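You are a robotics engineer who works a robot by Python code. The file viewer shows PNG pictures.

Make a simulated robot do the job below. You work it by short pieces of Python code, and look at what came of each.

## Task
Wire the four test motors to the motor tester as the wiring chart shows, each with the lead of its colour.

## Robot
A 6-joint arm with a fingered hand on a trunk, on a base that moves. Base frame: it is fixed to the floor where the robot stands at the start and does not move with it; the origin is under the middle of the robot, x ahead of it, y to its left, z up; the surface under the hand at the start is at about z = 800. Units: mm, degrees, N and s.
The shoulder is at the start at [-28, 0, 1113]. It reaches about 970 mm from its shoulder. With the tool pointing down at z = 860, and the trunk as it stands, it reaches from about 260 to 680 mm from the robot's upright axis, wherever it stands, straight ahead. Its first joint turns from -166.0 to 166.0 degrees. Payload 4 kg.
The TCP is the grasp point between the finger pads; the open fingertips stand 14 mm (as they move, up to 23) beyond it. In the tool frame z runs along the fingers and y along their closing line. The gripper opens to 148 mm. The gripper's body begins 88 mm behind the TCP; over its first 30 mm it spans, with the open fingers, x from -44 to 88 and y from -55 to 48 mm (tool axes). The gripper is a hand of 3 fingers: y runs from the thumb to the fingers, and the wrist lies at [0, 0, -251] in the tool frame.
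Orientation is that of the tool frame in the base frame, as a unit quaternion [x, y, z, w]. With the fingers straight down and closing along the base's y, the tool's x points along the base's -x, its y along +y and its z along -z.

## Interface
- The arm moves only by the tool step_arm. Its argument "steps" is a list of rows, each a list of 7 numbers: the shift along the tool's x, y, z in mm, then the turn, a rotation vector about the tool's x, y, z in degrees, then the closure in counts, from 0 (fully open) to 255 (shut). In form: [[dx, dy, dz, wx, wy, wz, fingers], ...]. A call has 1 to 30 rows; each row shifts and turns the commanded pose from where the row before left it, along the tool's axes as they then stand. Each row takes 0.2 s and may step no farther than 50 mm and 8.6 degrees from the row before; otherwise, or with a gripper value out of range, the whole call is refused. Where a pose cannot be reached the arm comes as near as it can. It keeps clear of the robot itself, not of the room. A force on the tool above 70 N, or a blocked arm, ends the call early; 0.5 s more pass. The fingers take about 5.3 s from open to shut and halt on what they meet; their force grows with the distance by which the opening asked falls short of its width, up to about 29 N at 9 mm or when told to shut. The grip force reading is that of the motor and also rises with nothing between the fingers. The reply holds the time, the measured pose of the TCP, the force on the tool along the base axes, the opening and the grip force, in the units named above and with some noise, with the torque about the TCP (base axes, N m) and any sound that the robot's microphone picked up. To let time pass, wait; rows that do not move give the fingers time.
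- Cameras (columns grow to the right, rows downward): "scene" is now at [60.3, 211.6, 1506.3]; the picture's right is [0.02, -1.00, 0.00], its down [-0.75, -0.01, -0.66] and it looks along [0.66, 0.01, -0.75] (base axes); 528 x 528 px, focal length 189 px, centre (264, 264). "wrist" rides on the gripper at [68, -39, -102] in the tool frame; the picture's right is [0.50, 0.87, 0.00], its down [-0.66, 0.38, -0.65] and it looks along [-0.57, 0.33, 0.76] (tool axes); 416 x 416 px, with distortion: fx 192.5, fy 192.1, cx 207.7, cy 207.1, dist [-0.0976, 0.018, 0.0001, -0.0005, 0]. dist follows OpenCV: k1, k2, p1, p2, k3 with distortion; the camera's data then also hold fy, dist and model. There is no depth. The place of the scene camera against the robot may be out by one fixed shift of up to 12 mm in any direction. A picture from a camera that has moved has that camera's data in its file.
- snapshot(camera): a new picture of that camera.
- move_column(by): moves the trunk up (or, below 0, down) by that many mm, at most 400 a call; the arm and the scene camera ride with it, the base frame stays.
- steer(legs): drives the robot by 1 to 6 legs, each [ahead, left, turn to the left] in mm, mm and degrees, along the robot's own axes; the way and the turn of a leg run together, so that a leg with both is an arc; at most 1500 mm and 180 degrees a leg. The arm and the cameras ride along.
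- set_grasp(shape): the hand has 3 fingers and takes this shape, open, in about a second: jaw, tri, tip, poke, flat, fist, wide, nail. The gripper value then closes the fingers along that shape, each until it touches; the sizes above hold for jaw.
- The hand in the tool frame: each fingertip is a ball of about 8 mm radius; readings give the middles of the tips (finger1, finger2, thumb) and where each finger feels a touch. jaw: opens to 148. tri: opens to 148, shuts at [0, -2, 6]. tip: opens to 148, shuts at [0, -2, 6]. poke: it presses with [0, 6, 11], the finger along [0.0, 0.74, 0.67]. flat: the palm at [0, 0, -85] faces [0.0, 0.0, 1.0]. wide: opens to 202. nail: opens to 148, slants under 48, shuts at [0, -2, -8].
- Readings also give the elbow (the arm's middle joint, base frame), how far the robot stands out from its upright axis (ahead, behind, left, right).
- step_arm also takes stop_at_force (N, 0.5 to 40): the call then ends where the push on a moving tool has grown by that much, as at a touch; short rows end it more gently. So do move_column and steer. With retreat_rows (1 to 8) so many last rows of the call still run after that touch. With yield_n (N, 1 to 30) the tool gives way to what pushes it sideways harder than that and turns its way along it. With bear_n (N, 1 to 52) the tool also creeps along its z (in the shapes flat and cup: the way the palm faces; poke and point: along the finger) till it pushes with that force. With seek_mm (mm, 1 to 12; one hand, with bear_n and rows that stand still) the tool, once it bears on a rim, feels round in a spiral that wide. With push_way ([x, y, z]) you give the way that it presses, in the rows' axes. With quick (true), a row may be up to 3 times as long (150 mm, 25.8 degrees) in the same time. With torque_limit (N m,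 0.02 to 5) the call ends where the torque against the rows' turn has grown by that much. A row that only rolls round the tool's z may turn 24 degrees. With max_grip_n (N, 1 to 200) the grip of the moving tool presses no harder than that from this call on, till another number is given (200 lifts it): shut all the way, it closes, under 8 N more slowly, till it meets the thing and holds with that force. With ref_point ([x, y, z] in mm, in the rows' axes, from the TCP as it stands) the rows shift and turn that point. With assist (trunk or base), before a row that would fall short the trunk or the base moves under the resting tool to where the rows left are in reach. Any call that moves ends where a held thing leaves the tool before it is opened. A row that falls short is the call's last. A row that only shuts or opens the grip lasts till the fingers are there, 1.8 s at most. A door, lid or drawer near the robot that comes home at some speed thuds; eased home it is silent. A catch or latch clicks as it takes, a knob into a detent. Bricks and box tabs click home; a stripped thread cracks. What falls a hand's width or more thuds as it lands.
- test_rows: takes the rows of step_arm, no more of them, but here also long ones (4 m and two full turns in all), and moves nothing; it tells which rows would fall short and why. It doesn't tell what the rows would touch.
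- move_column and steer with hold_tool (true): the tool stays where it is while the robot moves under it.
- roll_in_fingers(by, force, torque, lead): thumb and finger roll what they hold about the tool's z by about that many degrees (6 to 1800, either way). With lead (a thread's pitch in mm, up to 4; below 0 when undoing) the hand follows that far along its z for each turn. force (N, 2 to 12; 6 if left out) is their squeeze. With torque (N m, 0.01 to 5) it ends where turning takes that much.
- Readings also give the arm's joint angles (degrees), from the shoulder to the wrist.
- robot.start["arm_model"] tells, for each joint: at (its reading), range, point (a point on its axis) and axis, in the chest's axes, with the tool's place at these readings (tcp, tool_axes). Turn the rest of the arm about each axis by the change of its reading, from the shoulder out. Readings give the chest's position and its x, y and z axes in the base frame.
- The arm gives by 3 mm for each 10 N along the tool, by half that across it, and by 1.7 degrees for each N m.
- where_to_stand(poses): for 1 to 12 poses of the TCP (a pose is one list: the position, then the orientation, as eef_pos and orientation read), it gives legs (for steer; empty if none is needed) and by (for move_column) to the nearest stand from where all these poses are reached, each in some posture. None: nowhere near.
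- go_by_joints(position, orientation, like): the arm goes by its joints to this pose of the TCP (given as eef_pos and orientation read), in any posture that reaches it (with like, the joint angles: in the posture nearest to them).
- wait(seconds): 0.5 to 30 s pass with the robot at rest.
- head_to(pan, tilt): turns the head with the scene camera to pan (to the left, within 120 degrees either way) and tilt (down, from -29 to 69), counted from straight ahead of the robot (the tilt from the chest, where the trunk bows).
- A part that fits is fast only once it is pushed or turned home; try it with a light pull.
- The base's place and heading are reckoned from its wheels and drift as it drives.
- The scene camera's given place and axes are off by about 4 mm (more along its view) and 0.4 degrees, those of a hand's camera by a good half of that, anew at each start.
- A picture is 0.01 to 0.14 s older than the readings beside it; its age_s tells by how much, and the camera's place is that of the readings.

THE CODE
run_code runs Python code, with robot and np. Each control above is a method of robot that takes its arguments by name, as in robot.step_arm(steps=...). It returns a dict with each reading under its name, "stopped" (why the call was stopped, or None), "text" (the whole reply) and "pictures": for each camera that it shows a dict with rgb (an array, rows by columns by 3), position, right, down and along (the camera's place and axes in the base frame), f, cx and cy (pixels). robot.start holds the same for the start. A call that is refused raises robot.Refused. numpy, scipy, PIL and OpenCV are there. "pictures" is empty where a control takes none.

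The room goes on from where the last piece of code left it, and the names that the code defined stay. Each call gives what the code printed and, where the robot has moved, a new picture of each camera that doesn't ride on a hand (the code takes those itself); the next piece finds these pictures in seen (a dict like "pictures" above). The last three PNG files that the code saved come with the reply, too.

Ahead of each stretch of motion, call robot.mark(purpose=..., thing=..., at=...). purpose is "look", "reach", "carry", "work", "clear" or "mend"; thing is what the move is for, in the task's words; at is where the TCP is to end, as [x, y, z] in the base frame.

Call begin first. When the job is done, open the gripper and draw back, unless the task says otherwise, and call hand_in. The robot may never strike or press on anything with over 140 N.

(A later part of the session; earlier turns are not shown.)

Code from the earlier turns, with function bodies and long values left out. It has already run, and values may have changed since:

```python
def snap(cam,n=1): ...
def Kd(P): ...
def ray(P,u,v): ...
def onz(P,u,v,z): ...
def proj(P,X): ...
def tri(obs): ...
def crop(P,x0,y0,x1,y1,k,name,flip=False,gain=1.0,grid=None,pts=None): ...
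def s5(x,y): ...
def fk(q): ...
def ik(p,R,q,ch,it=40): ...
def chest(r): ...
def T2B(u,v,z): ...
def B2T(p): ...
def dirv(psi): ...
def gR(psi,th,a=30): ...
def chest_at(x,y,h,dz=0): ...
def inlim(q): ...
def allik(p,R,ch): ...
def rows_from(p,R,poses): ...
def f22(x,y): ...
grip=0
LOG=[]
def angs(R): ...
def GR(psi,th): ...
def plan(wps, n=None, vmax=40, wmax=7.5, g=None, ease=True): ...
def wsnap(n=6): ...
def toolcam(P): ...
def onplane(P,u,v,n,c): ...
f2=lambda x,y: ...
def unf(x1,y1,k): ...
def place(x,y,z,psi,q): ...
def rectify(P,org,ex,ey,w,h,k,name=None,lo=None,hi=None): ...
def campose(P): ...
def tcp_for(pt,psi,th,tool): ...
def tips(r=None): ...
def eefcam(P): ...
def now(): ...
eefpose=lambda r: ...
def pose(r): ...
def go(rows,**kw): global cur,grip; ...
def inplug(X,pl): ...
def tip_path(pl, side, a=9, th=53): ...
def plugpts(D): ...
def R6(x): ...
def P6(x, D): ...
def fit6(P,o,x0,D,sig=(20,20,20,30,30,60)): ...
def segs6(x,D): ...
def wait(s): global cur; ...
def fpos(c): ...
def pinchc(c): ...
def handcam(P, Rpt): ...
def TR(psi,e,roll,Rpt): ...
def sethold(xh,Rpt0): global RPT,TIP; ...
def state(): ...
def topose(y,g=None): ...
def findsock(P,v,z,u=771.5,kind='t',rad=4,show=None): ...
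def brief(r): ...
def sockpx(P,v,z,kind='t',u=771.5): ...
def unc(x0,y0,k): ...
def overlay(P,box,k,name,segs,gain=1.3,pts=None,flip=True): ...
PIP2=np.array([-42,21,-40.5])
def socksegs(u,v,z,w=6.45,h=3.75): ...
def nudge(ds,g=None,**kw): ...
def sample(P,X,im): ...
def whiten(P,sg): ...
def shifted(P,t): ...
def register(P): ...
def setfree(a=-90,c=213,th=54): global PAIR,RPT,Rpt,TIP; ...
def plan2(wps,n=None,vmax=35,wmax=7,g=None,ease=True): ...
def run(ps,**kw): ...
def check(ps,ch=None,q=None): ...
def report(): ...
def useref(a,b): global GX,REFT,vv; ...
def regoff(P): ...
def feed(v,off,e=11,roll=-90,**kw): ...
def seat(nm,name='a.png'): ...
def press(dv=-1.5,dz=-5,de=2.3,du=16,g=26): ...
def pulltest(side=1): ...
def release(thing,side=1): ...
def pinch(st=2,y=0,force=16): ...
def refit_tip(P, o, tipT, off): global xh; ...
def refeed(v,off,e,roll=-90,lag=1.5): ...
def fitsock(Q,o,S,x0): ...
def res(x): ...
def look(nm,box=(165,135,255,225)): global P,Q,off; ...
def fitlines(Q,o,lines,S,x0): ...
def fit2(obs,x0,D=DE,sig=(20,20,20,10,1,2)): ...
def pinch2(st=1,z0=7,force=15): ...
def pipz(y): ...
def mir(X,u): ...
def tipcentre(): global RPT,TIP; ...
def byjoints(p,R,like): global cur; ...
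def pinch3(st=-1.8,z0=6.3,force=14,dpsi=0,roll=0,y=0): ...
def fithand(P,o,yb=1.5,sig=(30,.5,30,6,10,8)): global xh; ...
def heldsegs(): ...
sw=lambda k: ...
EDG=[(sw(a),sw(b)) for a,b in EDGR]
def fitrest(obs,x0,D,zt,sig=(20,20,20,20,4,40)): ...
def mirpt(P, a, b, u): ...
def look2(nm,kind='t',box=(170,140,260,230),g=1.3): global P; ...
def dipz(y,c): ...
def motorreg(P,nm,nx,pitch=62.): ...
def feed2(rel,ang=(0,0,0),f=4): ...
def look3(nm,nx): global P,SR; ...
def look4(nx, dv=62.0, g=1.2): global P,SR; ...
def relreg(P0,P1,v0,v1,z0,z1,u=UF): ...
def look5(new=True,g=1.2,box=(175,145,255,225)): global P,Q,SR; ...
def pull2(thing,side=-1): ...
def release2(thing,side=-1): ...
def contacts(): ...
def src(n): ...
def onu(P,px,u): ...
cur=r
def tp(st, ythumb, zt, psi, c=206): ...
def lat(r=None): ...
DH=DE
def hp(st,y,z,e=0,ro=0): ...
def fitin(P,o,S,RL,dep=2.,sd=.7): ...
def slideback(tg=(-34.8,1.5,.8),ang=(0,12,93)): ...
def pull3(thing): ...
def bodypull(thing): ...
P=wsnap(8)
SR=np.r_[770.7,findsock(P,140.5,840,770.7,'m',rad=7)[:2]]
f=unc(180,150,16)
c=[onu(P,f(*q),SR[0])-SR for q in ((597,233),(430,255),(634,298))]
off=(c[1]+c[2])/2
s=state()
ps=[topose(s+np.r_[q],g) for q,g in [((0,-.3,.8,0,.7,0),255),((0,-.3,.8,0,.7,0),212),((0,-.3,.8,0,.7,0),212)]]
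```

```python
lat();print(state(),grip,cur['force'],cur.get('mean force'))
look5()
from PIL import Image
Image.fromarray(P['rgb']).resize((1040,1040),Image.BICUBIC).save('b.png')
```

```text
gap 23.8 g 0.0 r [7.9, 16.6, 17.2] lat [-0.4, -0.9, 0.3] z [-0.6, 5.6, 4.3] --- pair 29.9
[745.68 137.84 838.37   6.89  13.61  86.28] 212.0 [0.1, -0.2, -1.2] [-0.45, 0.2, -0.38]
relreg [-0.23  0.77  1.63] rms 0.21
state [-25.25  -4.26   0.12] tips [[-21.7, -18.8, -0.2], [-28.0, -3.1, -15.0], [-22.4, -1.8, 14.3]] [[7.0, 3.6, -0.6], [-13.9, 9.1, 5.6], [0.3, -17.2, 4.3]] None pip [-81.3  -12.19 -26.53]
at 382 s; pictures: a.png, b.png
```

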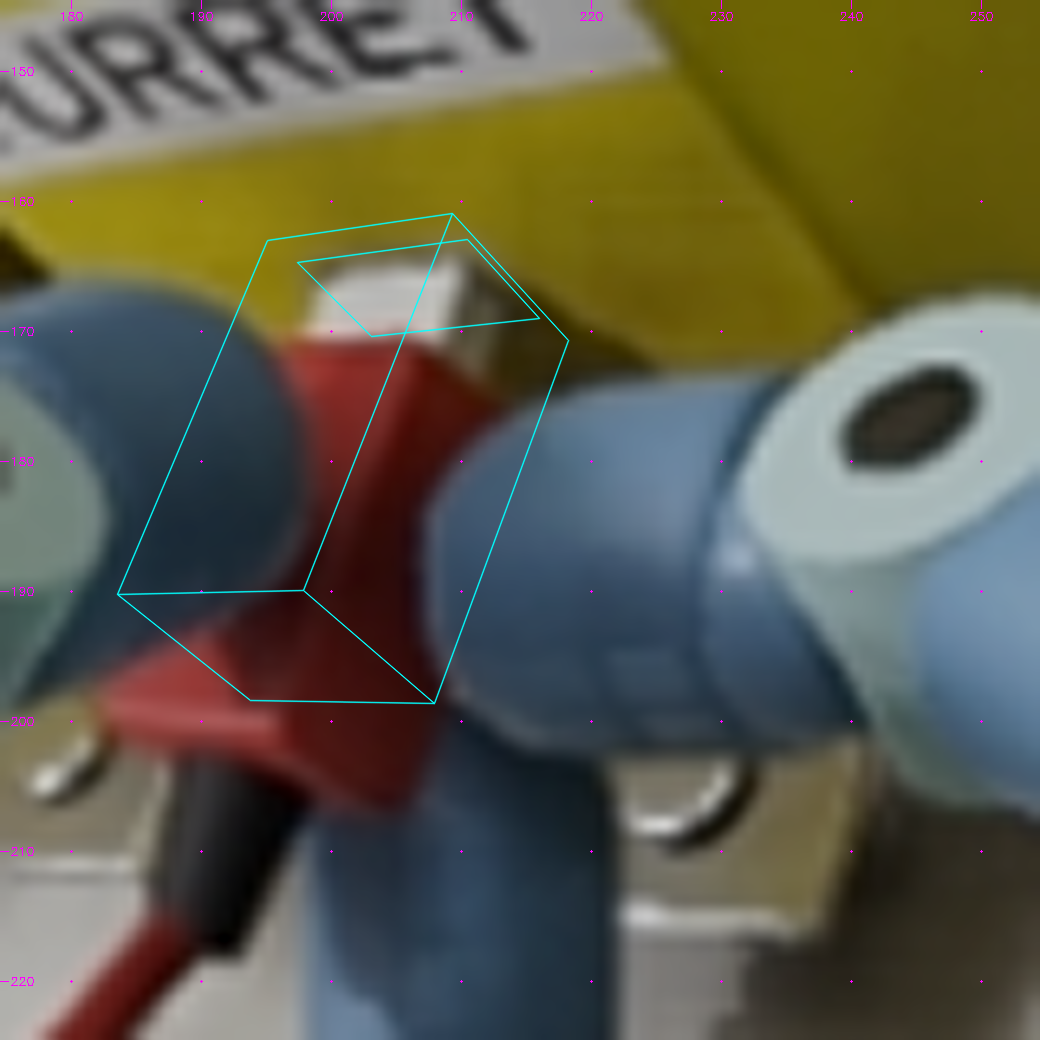

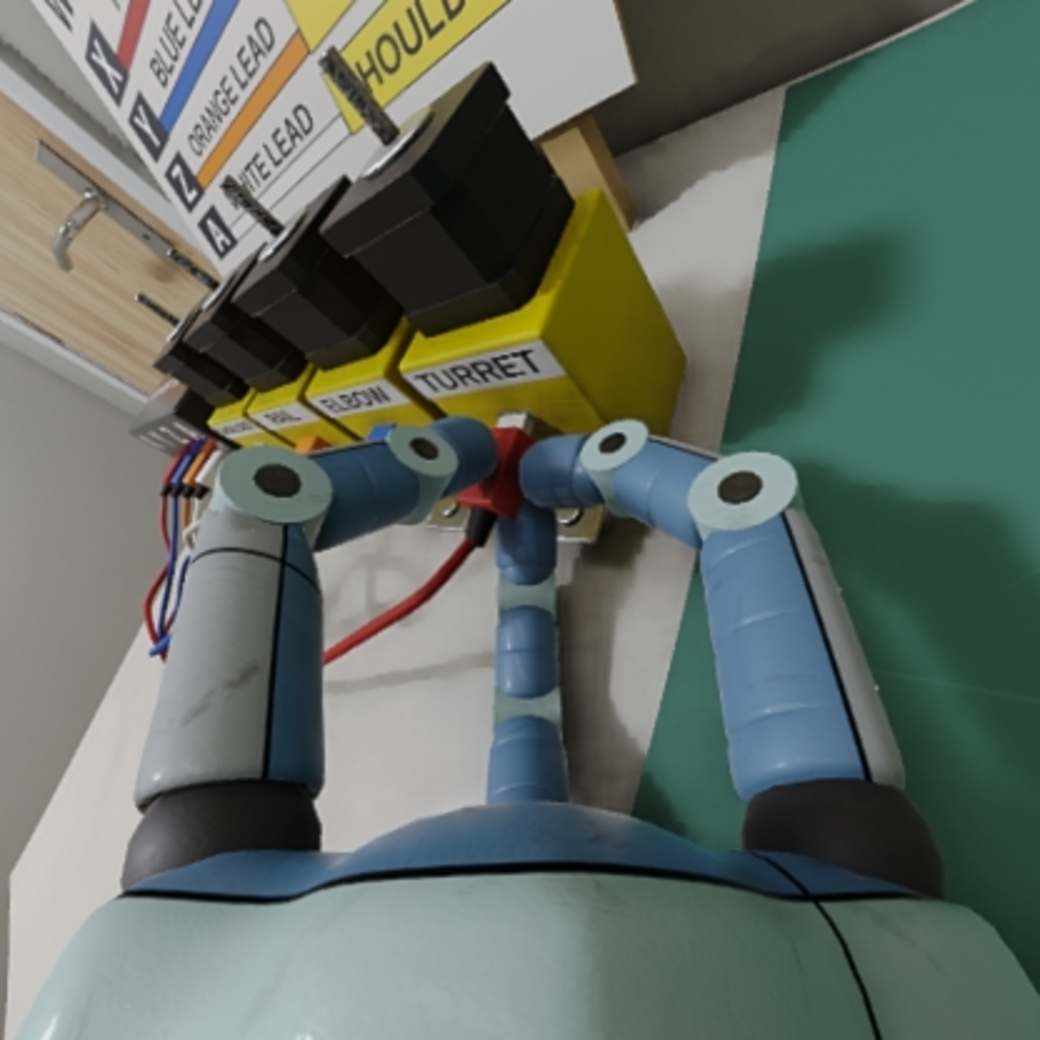

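```python
overlay(P,(175,155,230,222),15,'a.png',segs6([*T2B(*(SR-[31,0,0])),12,0,90],DH),flip=False,gain=1.6)
for r in LOG[-14:]:
    print(round(r['time'],1) if 'time' in r else '',end=' ');lat(r)
```

```text
 gap 13.4 g 20.8 r [6.3, 12.1, 10.1] lat [1.2, -2.0, 0.1] z [2.2, 4.1, 4.3] xxx pair 20.3
 gap 11.3 g 16.9 r [4.5, 9.5, 9.5] lat [1.3, -4.2, 0.6] z [2.5, 4.3, 2.6] -xx pair 19.2
 gap 10.5 g 12.9 r [7.4, 13.9, 12.3] lat [-0.1, -1.1, 0.0] z [5.1, 4.4, 5.0] xxx pair 23.3
 gap 10.5 g 12.8 r [6.8, 13.9, 12.3] lat [-0.2, -1.1, 0.0] z [4.8, 4.4, 5.0] xxx pair 23.3
 gap 24.3 g 0.1 r [20.0, 19.0, 21.1] lat [0.1, -0.9, 0.1] z [5.8, 6.0, 6.9] --- pair 35.3
 gap 28.8 g 0.0 r [22.4, 23.3, 23.2] lat [-0.7, 1.1, 0.3] z [6.9, 6.1, 5.8] --- pair 39.9
 gap 28.8 g 0.1 r [22.4, 23.3, 23.2] lat [-0.7, 1.1, 0.3] z [6.9, 6.1, 5.8] --- pair 39.9
 gap 15.0 g 8.5 r [5.6, 12.2, 15.0] lat [0.9, -1.5, 0.5] z [1.0, 4.9, 5.0] xxx pair 24.7
 gap 15.7 g 12.6 r [3.1, 12.4, 15.0] lat [-1.0, -0.3, 0.5] z [0.6, 3.3, 5.0] xxx pair 24.3
 gap 16.1 g 12.5 r [3.1, 12.4, 13.7] lat [-0.9, -0.3, -0.1] z [-0.4, 3.3, 4.4] xxx pair 22.8
 gap 16.8 g 13.0 r [3.1, 12.4, 13.7] lat [-0.9, -0.3, -0.1] z [-0.4, 3.3, 4.4] xxx pair 22.8
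 gap 16.8 g 12.8 r [3.3, 12.4, 13.7] lat [-1.1, -0.3, -0.1] z [-1.2, 3.3, 4.4] xxx pair 22.8
 gap 16.8 g 12.0 r [4.2, 12.3, 13.7] lat [-1.3, 0.1, -0.1] z [0.0, 5.3, 4.4] xxx pair 22.5
 gap 23.8 g 0.0 r [7.9, 16.6, 17.2] lat [-0.4, -0.9, 0.3] z [-0.6, 5.6, 4.3] --- pair 29.9
at 382 s; pictures: a.png
```

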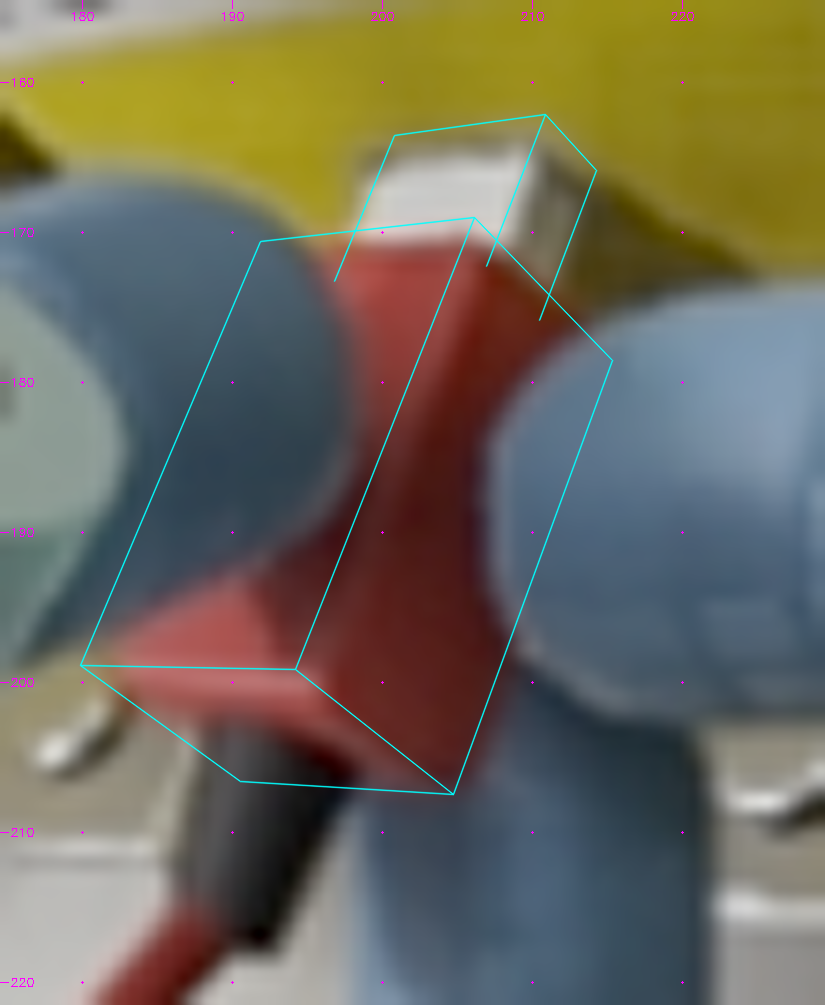

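```python
robot.mark(purpose='reach',thing='rear of the red plug at TURRET',at=(pose(cur)[0]+T2B(-9,5,2)).tolist())
r=nudge([(0.3,0,1.0),(0.8,0,2.3)],g=206);lat();look5()
overlay(P,(170,155,230,228),14,'a.png',segs6([*T2B(*(SR-[31,0,0])),12,0,90],DH),flip=False,gain=1.6)
```

```text
t 382.9 state [745.27 138.4  841.59   6.77  13.55  86.21] F [-0.04  0.31 -0.3 ] M [ 0.01 -0.02  0.03] gap 26.7 0.1 stop None []
gap 26.7 g 0.1 r [13.3, 19.3, 19.2] lat [0.2, 0.3, -0.5] z [2.2, 4.8, 4.7] --- pair 33.0
relreg [ 0.76 -0.25  1.33] rms 0.21
state [-24.67  -4.73   3.05] tips [[-16.2, -22.5, 1.1], [-29.7, -2.0, -13.4], [-22.0, -0.5, 18.6]] [[11.4, 6.8, 2.2], [-16.9, 9.4, 4.8], [-0.5, -19.2, 4.7]] None pip [-80.71 -12.59 -23.65]
at 383 s; pictures: scene, a.png
```

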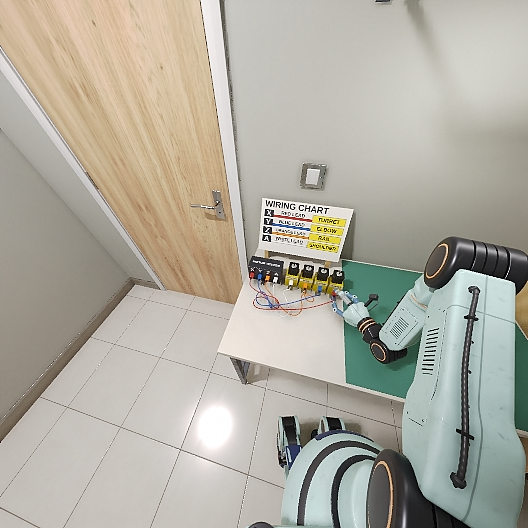

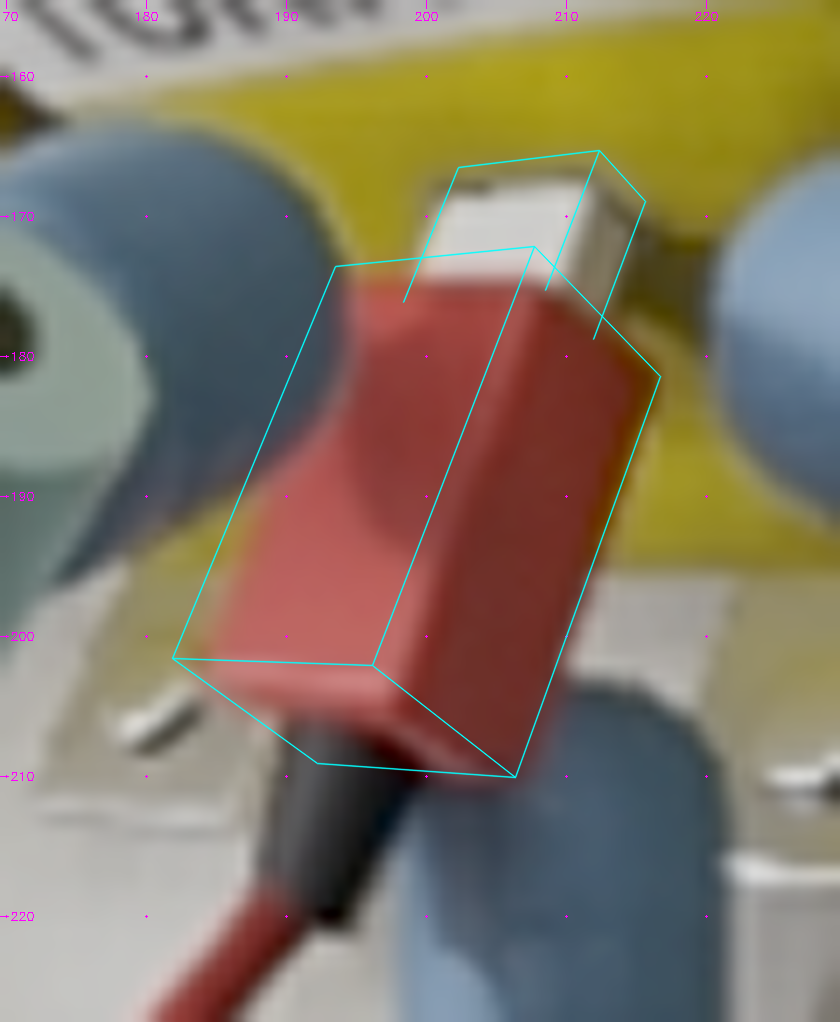

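```python
s=state();print(pipz(s))
for d in [(0,1,0,-2,0,3),(0,1,-1,-2,0,3),(-9.3,6,-2,-6.8,-1.5,6.8)]:
    print(d,pipz(s+np.array(d)))
r=nudge([(-.3,.4,0,-.7,0,1),(-1,1,-.3,-2,0,3)],g=199);lat();look5()
overlay(P,(170,155,230,228),14,'a.png',segs6([*T2B(*(SR-[31,0,0])),12,0,90],DH),flip=False,gain=1.6)
```

```text
[689.22 130.54 814.9 ]
(0, 1, 0, -2, 0, 3) [689.1  135.56 814.29]
(0, 1, -1, -2, 0, 3) [689.1  135.56 813.29]
(-9.3, 6, -2, -6.8, -1.5, 6.8) [680.81 147.73 810.24]
t 384.1 state [745.06 137.61 843.34   4.65  13.66  89.28] F [-2.    0.22 -0.6 ] M [0. 0. 0.] gap 32.9 0.1 stop None []
gap 32.9 g 0.1 r [24.7, 24.1, 24.2] lat [0.6, -0.2, 0.0] z [4.9, 5.3, 7.0] x-- pair 42.0
relreg [ 0.48  1.57 -1.13] rms 0.45
state [-25.16  -3.7    2.34] tips [[-10.0, -30.5, -2.9], [-31.5, 2.2, -18.0], [-20.3, 2.4, 22.4]] [[21.1, 12.9, 4.9], [-20.8, 12.2, 5.3], [0.0, -24.2, 7.0]] [[24.7, 9.1, 13.0], None, None] pip [-81.39  -7.37 -24.87]
at 384 s; pictures: scene, a.png
```

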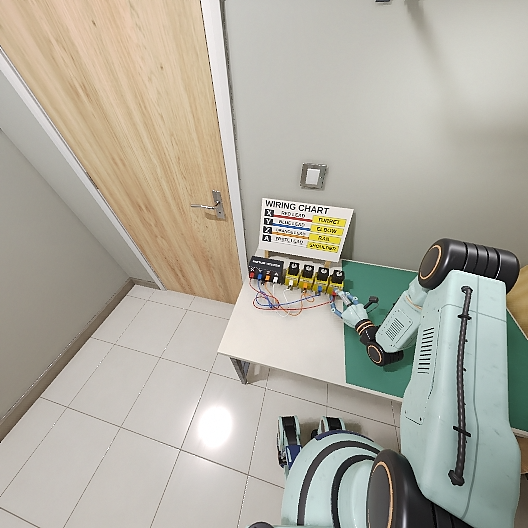

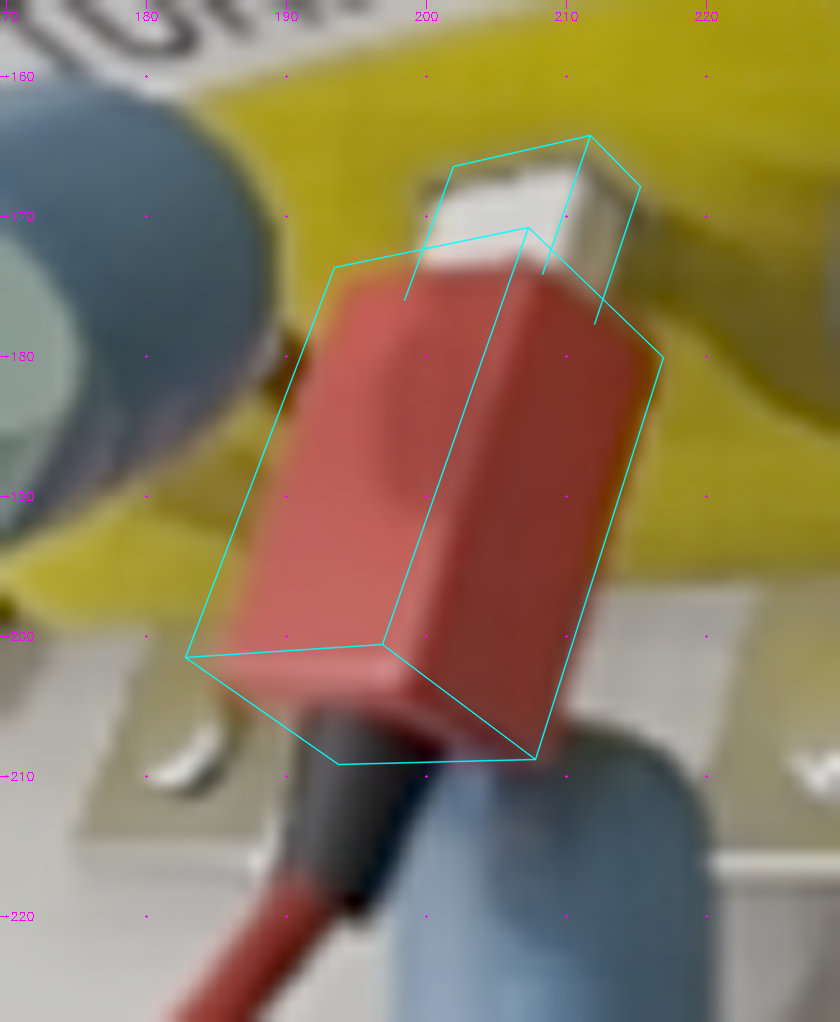

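```python
setfree(30,238);s=state();d=np.r_[SR+np.array([-35.2,1.0,.4])-s[:3],np.array([0,12.5,92.5])-s[3:]];print('d',d,s[:3]-SR)
ps=[topose(s+d*a,g) for a,g in ((.15,199),(.45,205),(.8,211),(1,217))]
check(ps);print([float((B2T(p+R@PIP2)-SR)[2].round(1)) for p,R,_ in ps])
r=run(ps);lat();look5()
overlay(P,(170,145,235,228),12,'a.png',segs6([*T2B(*(SR-[31,0,0])),12,0,90],DH),flip=False,gain=1.6)
```

```text
d [-11.58   3.72  -1.13  -4.65  -1.16   3.22] [-23.62  -2.72   1.53]
n 4 qmin [ 24.  58. 127. -43. -97. 152.] qmax [ 27.  60. 129. -36. -90. 152.] dq 3.0 step 4.6 2.21
[-25.3, -26.2, -27.2, -27.7]
t 385.4 state [734.82 144.   839.79  -0.17  12.41  92.37] F [-0.12 -0.59  0.5 ] M [0.01 0.03 0.02] gap 22.2 3.9 stop None []
gap 22.2 g 3.9 r [12.2, 12.8, 15.1] lat [-0.5, 0.1, 0.0] z [3.1, 2.9, 4.4] --- pair 24.2
relreg [-0.03  0.43  0.53] rms 0.14
state [-35.91   1.55   0.45] tips [[-31.1, -16.6, -1.7], [-40.7, 1.3, -9.9], [-35.0, 0.8, 13.6]] [[10.8, 5.7, 3.1], [-11.1, 6.3, 2.9], [0.0, -15.1, 4.4]] None pip [-92.97   3.74 -27.76]
at 385 s; pictures: scene, a.png
```

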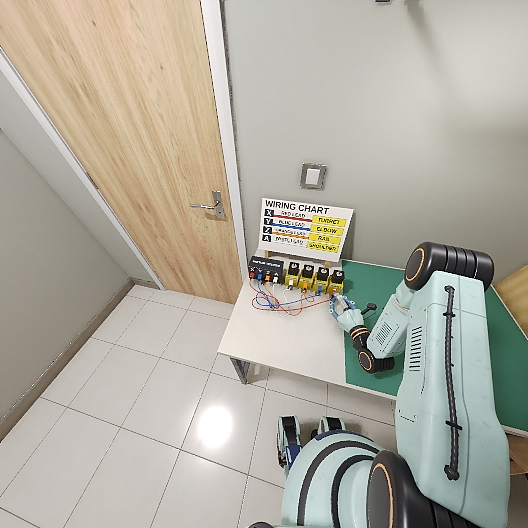

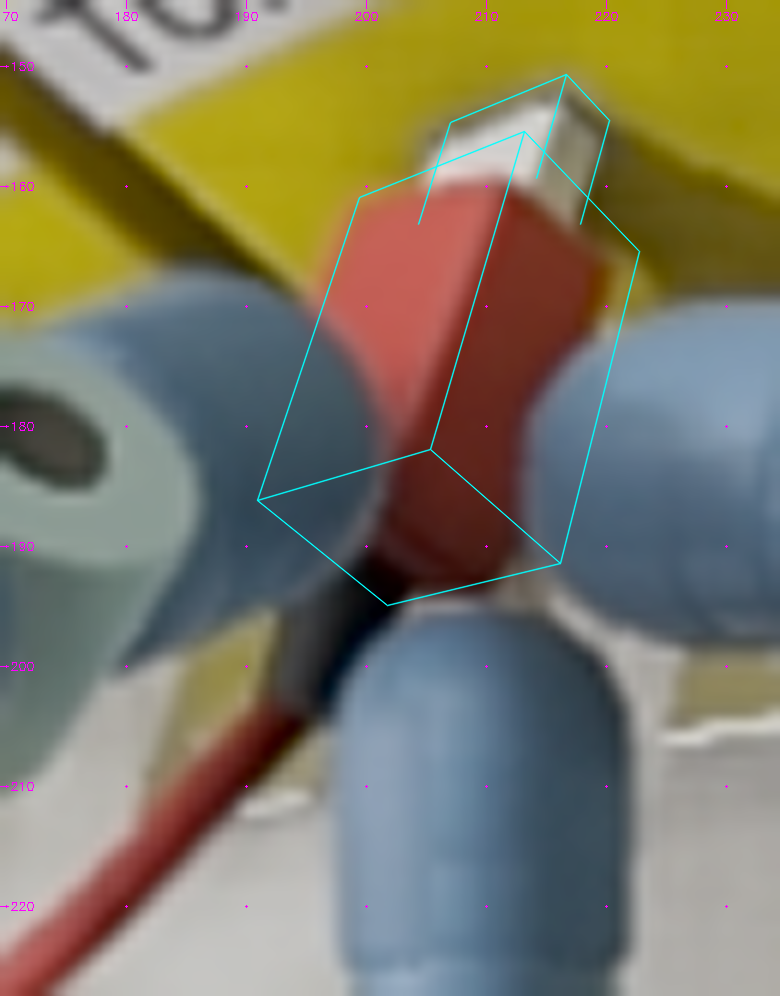

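```python
print(EDG)
P=wsnap(8)
overlay(P,(188,145,228,210),16,'a.png',socksegs(*SR),flip=False,gain=1.5)
crop(P,188,170,222,210,24,'b.png',flip=False,grid=5,gain=3.2)
crop(P,198,146,226,170,32,'c.png',flip=False,grid=5,gain=1.3)
```

```text
[('tRR', 'tRL'), ('tRL', 'tFL'), ('tFL', 'tFR'), ('tFR', 'tRR'), ('bRR', 'bRL'), ('bRL', 'bFL'), ('tRR', 'bRR'), ('tRL', 'bRL'), ('tFL', 'bFL'), ('mR', 'mL'), ('mL', 'nL'), ('mR', 'kR'), ('mL', 'kL'), ('nL', 'jL')]
at 385 s; pictures: a.png, b.png, c.png
```

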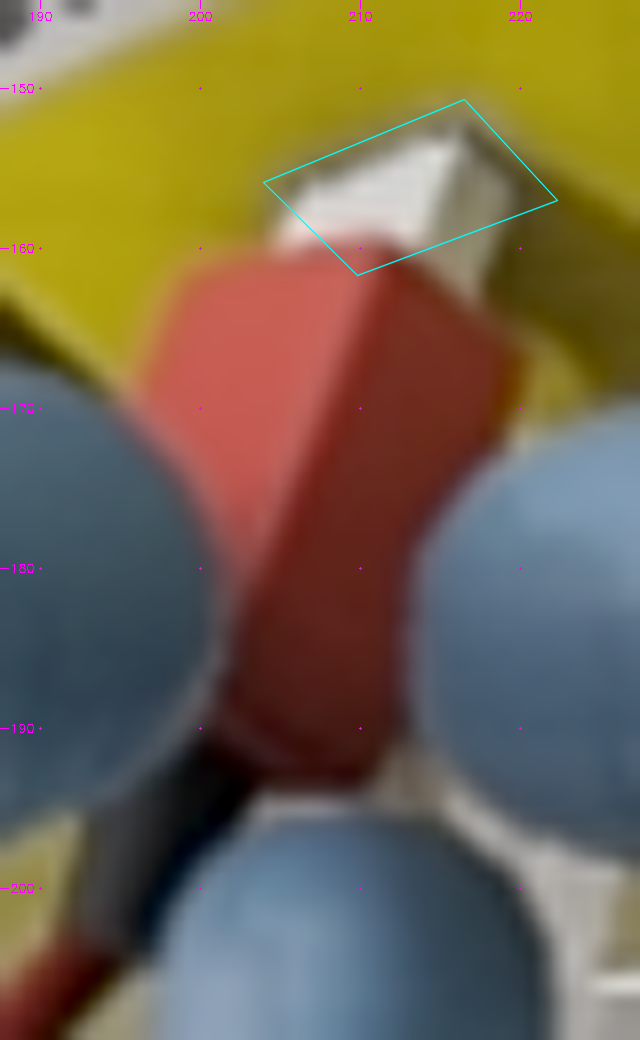

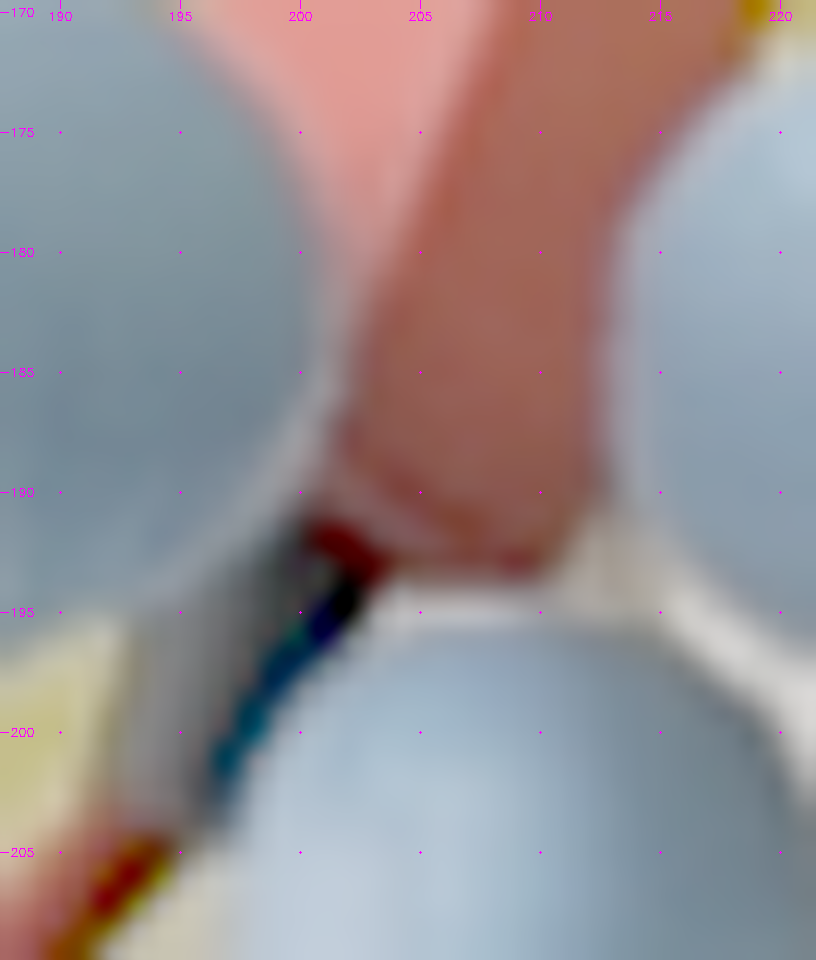

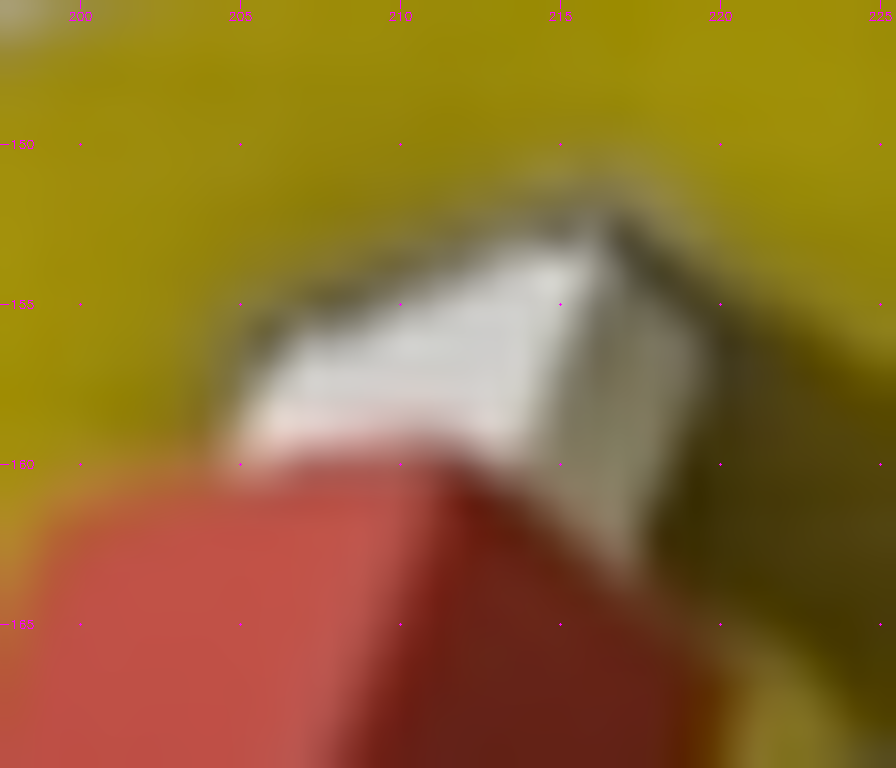

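```python
M=P6(np.r_[T2B(*(SR-[31,0,0])),12,0,90],DH)
print({k:proj(P,v)[0].round(1).tolist() for k,v in M.items()})
o={'tFL':(211.7,158.6),'bFL':(198.7,161.5),'tFR':(220.4,166.6),'tRR':(210.6,194.3),'tRL':(201.2,186.2)}
x=fitin(P,o,SR,90,1.3,1.)
overlay(P,(180,145,230,215),14,'a.png',segs6(x,DH),flip=False,gain=1.8)
print(cur['text'])
```

```text
{'tRL': [205.4, 181.9], 'tRR': [216.2, 191.5], 'tFL': [213.2, 155.4], 'tFR': [222.8, 165.5], 'bRL': [191.0, 186.2], 'bRR': [201.8, 194.9], 'bFL': [199.4, 161.0], 'bFR': [209.1, 170.2], 'mL': [216.7, 150.7], 'mR': [220.3, 154.5], 'nL': [207.1, 154.7], 'nR': [210.6, 158.3], 'kL': [214.2, 159.4], 'kR': [217.9, 163.2], 'jL': [204.4, 163.2], 'jR': [208.1, 166.7], 'rel': [200.0, 200.8]}
rear [-30.79   5.39  -1.31] tip [1.79 0.34 0.05] [ 3.2  -2.37 91.67] maxres 0.8378273199173805
tips rel rear [array([  0.5, -23.1,  -1. ]), array([-9.2, -5.3, -9.2]), array([-3.4, -5.7, 14.2])] closed [array([  2.9, -22.7,  -2. ]), array([-6.8, -4.1, -9.8]), array([-1.9, -5.9, 12. ])]
time_s: 385.4
eef_pos: [687.4, 284.9, 840.7]
orientation: [0.727, -0.215, 0.394, -0.519]
force: [0.0, -0.6, 0.5]
moment: [0.0, 0.03, 0.02]
finger_gap: 22.2
finger_force: 3.9
shape: jaw
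fingertips: [[10.8, 5.7, 3.1], [-11.1, 6.3, 2.9], [0.0, -15.1, 4.4]]
joint angles: [23.9, 60.1, 0.0, 129.4, -36.1, -97.1, 151.9]
elbow: [552.1, 157.8, 1219.2]
joints allow a turn about the tool's z of: [20.0, -320.0]
trunk travel left (down, up): [-264.0, 53.0]
robot x, y, heading: [218.1, 156.3, 24.7]
stands out: [497.0, 286.0, 333.0, 260.0]
chest position: [165.0, 135.5, 1118.2]
chest axes: [[0.9016, 0.4083, -0.1431], [-0.4126, 0.9109, 0.0], [0.1304, 0.0591, 0.9897]]
head pan, tilt: [1.1, 48.3]
at 385 s; pictures: a.png
```

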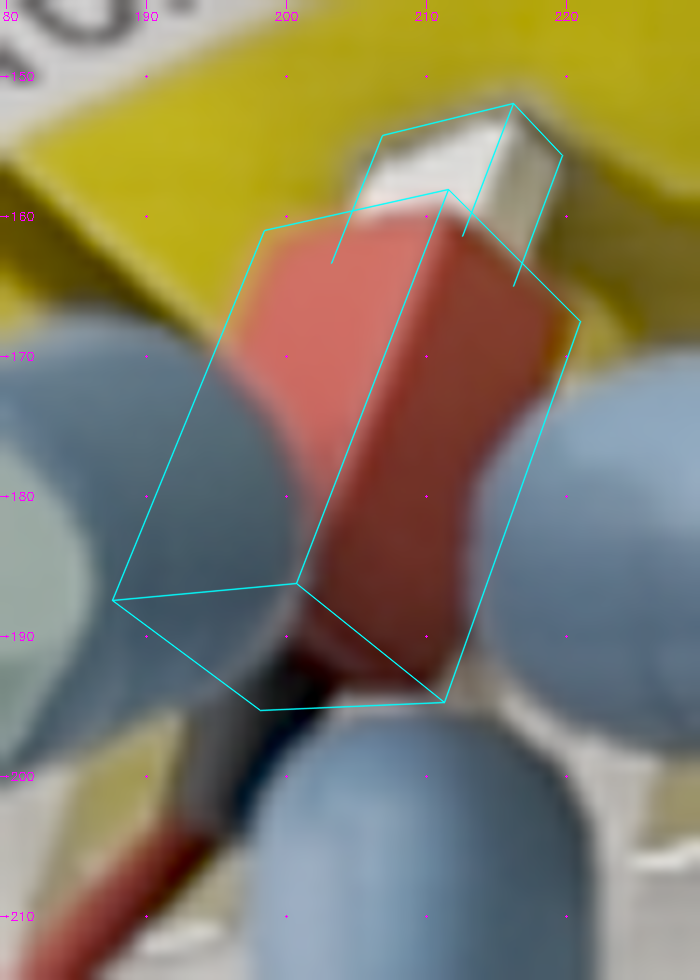

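```python
r=nudge([(-.3,0,0,0,.6),(-.6,0,0,0,1.2)],g=209);lat();look5()
overlay(P,(180,145,230,215),14,'a.png',segs6(np.r_[T2B(*(SR+[-30.8,5.4,-1.3])),3.2,-2.4,91.7],DH),flip=False,gain=1.8)
```

```text
t 386.4 state [733.87 143.35 840.47  -0.02  13.62  92.78] F [0.26 0.25 1.3 ] M [-0.    0.04  0.01] gap 26.4 0.1 stop None []
gap 26.4 g 0.1 r [20.7, 21.2, 20.6] lat [0.4, 0.5, 0.0] z [5.9, 5.6, 5.6] -x- pair 36.0
relreg [ 0.92  0.8  -0.13] rms 0.15
state [-35.91   1.28   0.46] tips [[-25.6, -23.3, -4.8], [-41.8, 7.1, -16.3], [-33.6, 3.0, 18.5]] [[17.7, 10.7, 5.9], [-18.6, 10.2, 5.6], [0.0, -20.6, 5.6]] [None, [-47.3, 34.2, -39.6], None] pip [-93.5    3.73 -26.61]
at 386 s; pictures: scene, a.png
```

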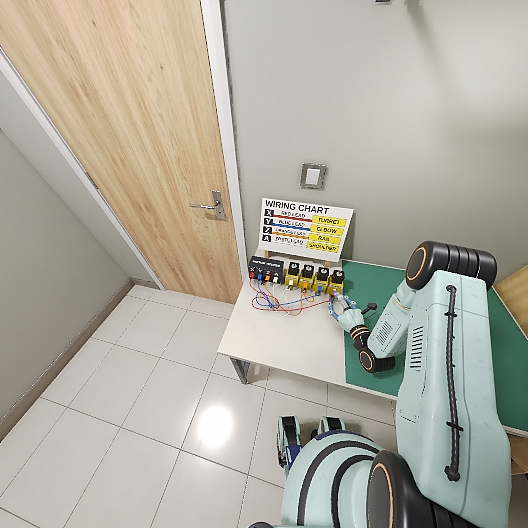

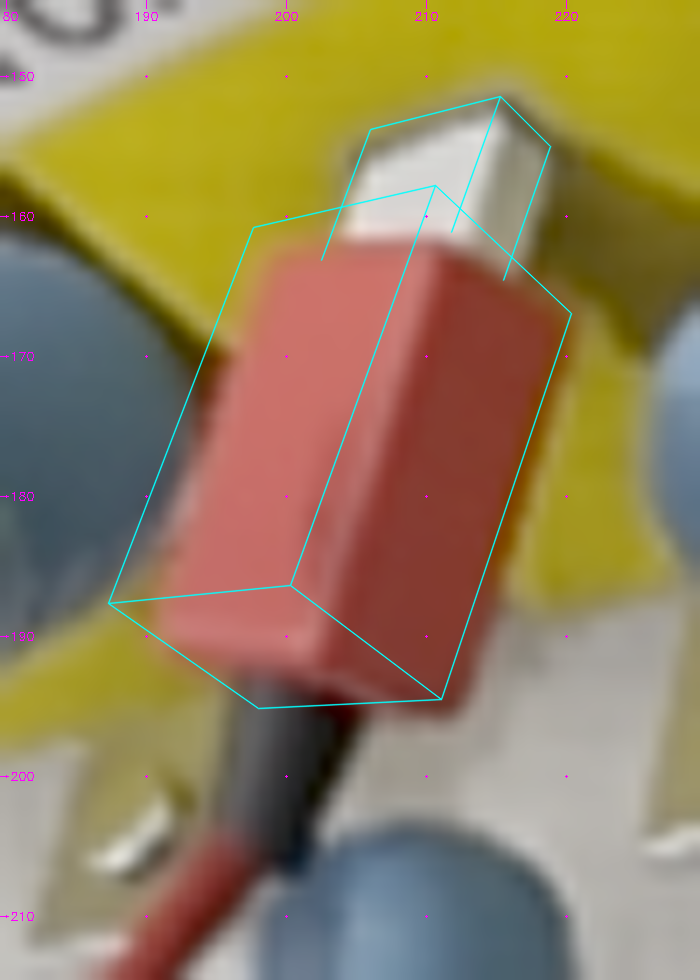

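```python
P=wsnap(8)
o={'tFL':(210.8,161.3),'bFL':(198.8,161.7),'tFR':(220.3,167.0),'tRR':(212.4,196.3),'tRL':(203.0,190.8),'bRL':(190.0,189.5)}
x=fitin(P,o,SR,90,1.3,1.)
overlay(P,(180,145,230,215),14,'a.png',segs6(x,DH),flip=False,gain=1.8)
crop(P,185,180,220,212,26,'b.png',flip=False,grid=5,gain=2.2)
crop(P,196,146,226,172,30,'c.png',flip=False,grid=5,gain=1.3)
```

```text
rear [-28.87   8.64  -6.53] tip [ 2.39  0.3  -0.04] [ -2.93 -11.34  95.02] maxres 0.8199756555026738
tips rel rear [array([  4.1, -33.1,   1.1]), array([-12.2,  -2.7, -10.5]), array([-4. , -6.9, 24.3])] closed [array([  1. , -26.2,   2.9]), array([-8.9, -7.5, -4.6]), array([-3.6, -9.5, 17.1])]
at 386 s; pictures: a.png, b.png, c.png
```

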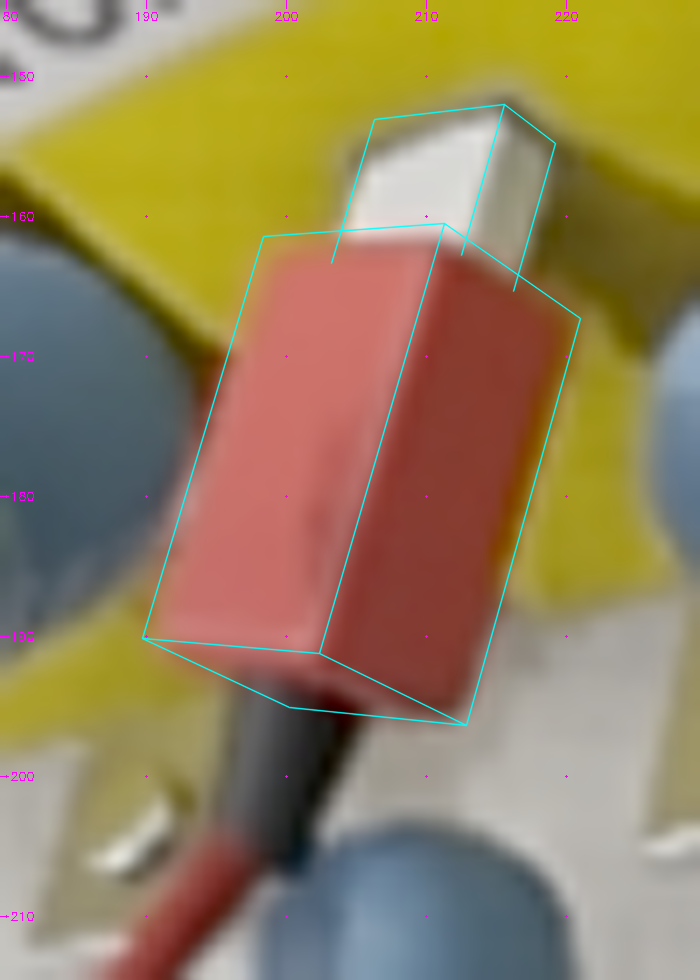

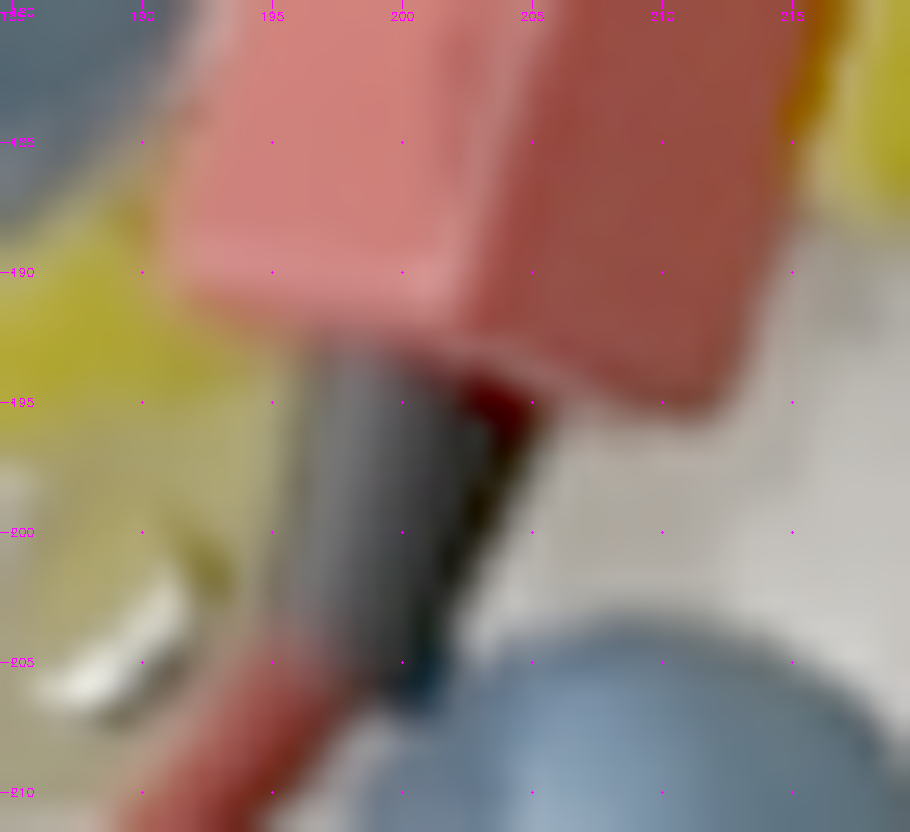

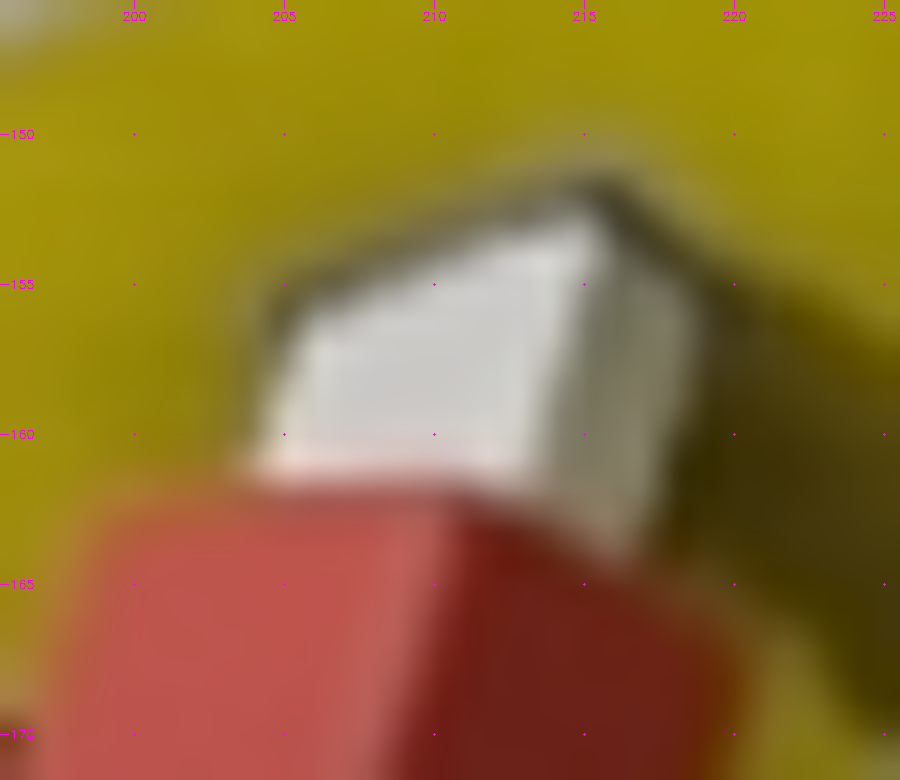

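```python
robot.mark(purpose='mend',thing='red plug at TURRET',at=(pose(cur)[0]+T2B(-1.3,-11,9)).tolist())
r=nudge([np.array([-1.1,-5.2,4.6])*a for a in (.1,.35,.65,.9,1)]);lat();look5()
overlay(P,(175,145,230,215),14,'a.png',segs6(np.r_[T2B(*(SR+[-30.3,4.7,-3.3])),4.5,-5.7,92],DH),flip=False,gain=1.8)
```

```text
t 387.5 state [732.86 138.36 842.67  -0.06  13.62  92.72] F [-0.18  1.06 -0.1 ] M [-0.01  0.01 -0.01] gap 26.1 0.1 stop None []
gap 26.1 g 0.1 r [20.7, 20.9, 20.6] lat [0.4, -0.6, 0.0] z [5.9, 6.2, 5.6] --- pair 36.3
relreg [0.67 1.52 1.48] rms 0.14
state [-37.17  -2.99   4.27] tips [[-26.8, -27.6, -0.9], [-42.2, 2.1, -13.1], [-34.9, -1.3, 22.3]] [[17.7, 10.7, 5.9], [-17.8, 11.0, 6.2], [0.0, -20.6, 5.6]] None pip [-94.77  -0.54 -22.79]
at 388 s; pictures: scene, a.png
```

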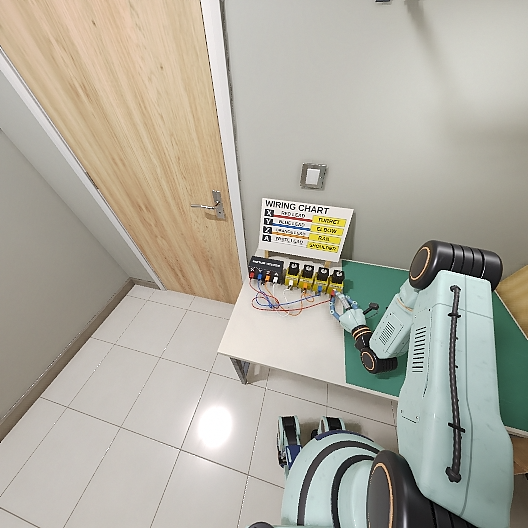

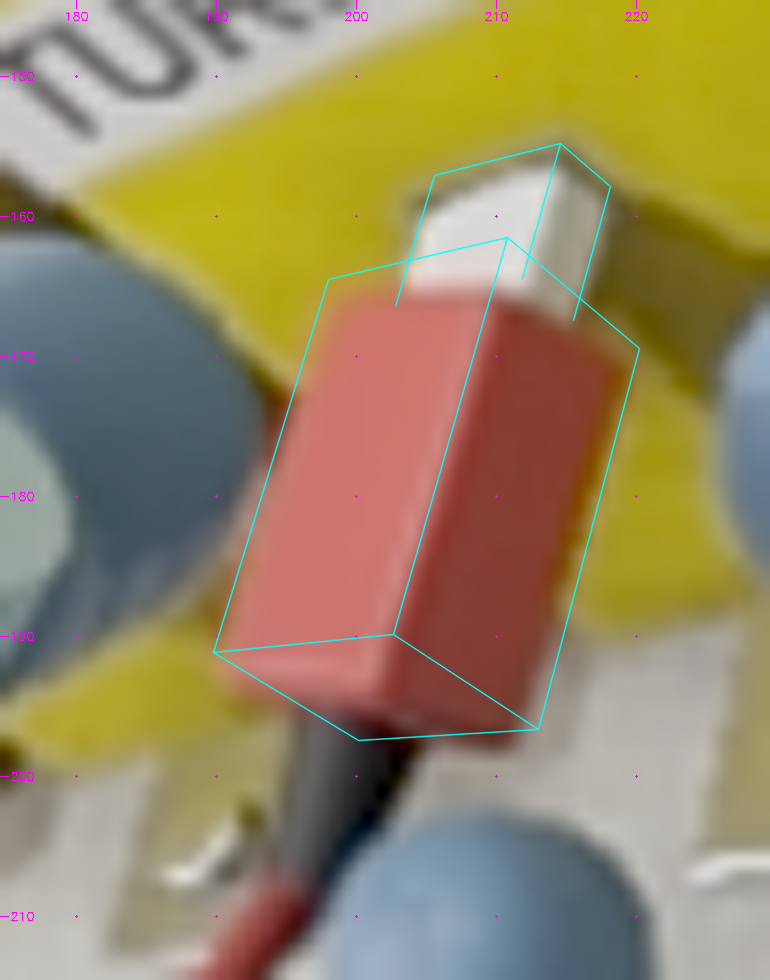

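```python
Pa=P;P=wsnap(8)
x1=np.r_[T2B(*(SR+[-28.87,8.64,-6.53])),-2.93,-11.34,95.02]
overlay(P,(180,148,230,215),14,'a.png',segs6(x1,DH),flip=False,gain=1.8)
M=P6(x1,DH);print({k:proj(P,v)[0].round(1).tolist() for k,v in M.items()})
crop(P,100,120,300,300,5,'b.png',flip=False,grid=20,gain=1.3)
```

```text
{'tRL': [201.9, 193.5], 'tRR': [212.0, 198.3], 'tFL': [210.5, 163.9], 'tFR': [219.9, 170.2], 'bRL': [189.7, 192.3], 'bRR': [199.9, 196.9], 'bFL': [198.1, 164.6], 'bFR': [207.5, 170.5], 'mL': [214.7, 155.6], 'mR': [218.2, 158.2], 'nL': [205.7, 156.4], 'nR': [209.3, 158.9], 'kL': [211.6, 166.0], 'kR': [215.3, 168.4], 'jL': [202.8, 166.4], 'jR': [206.4, 168.7], 'rel': [197.4, 207.3]}
at 388 s; pictures: a.png, b.png
```

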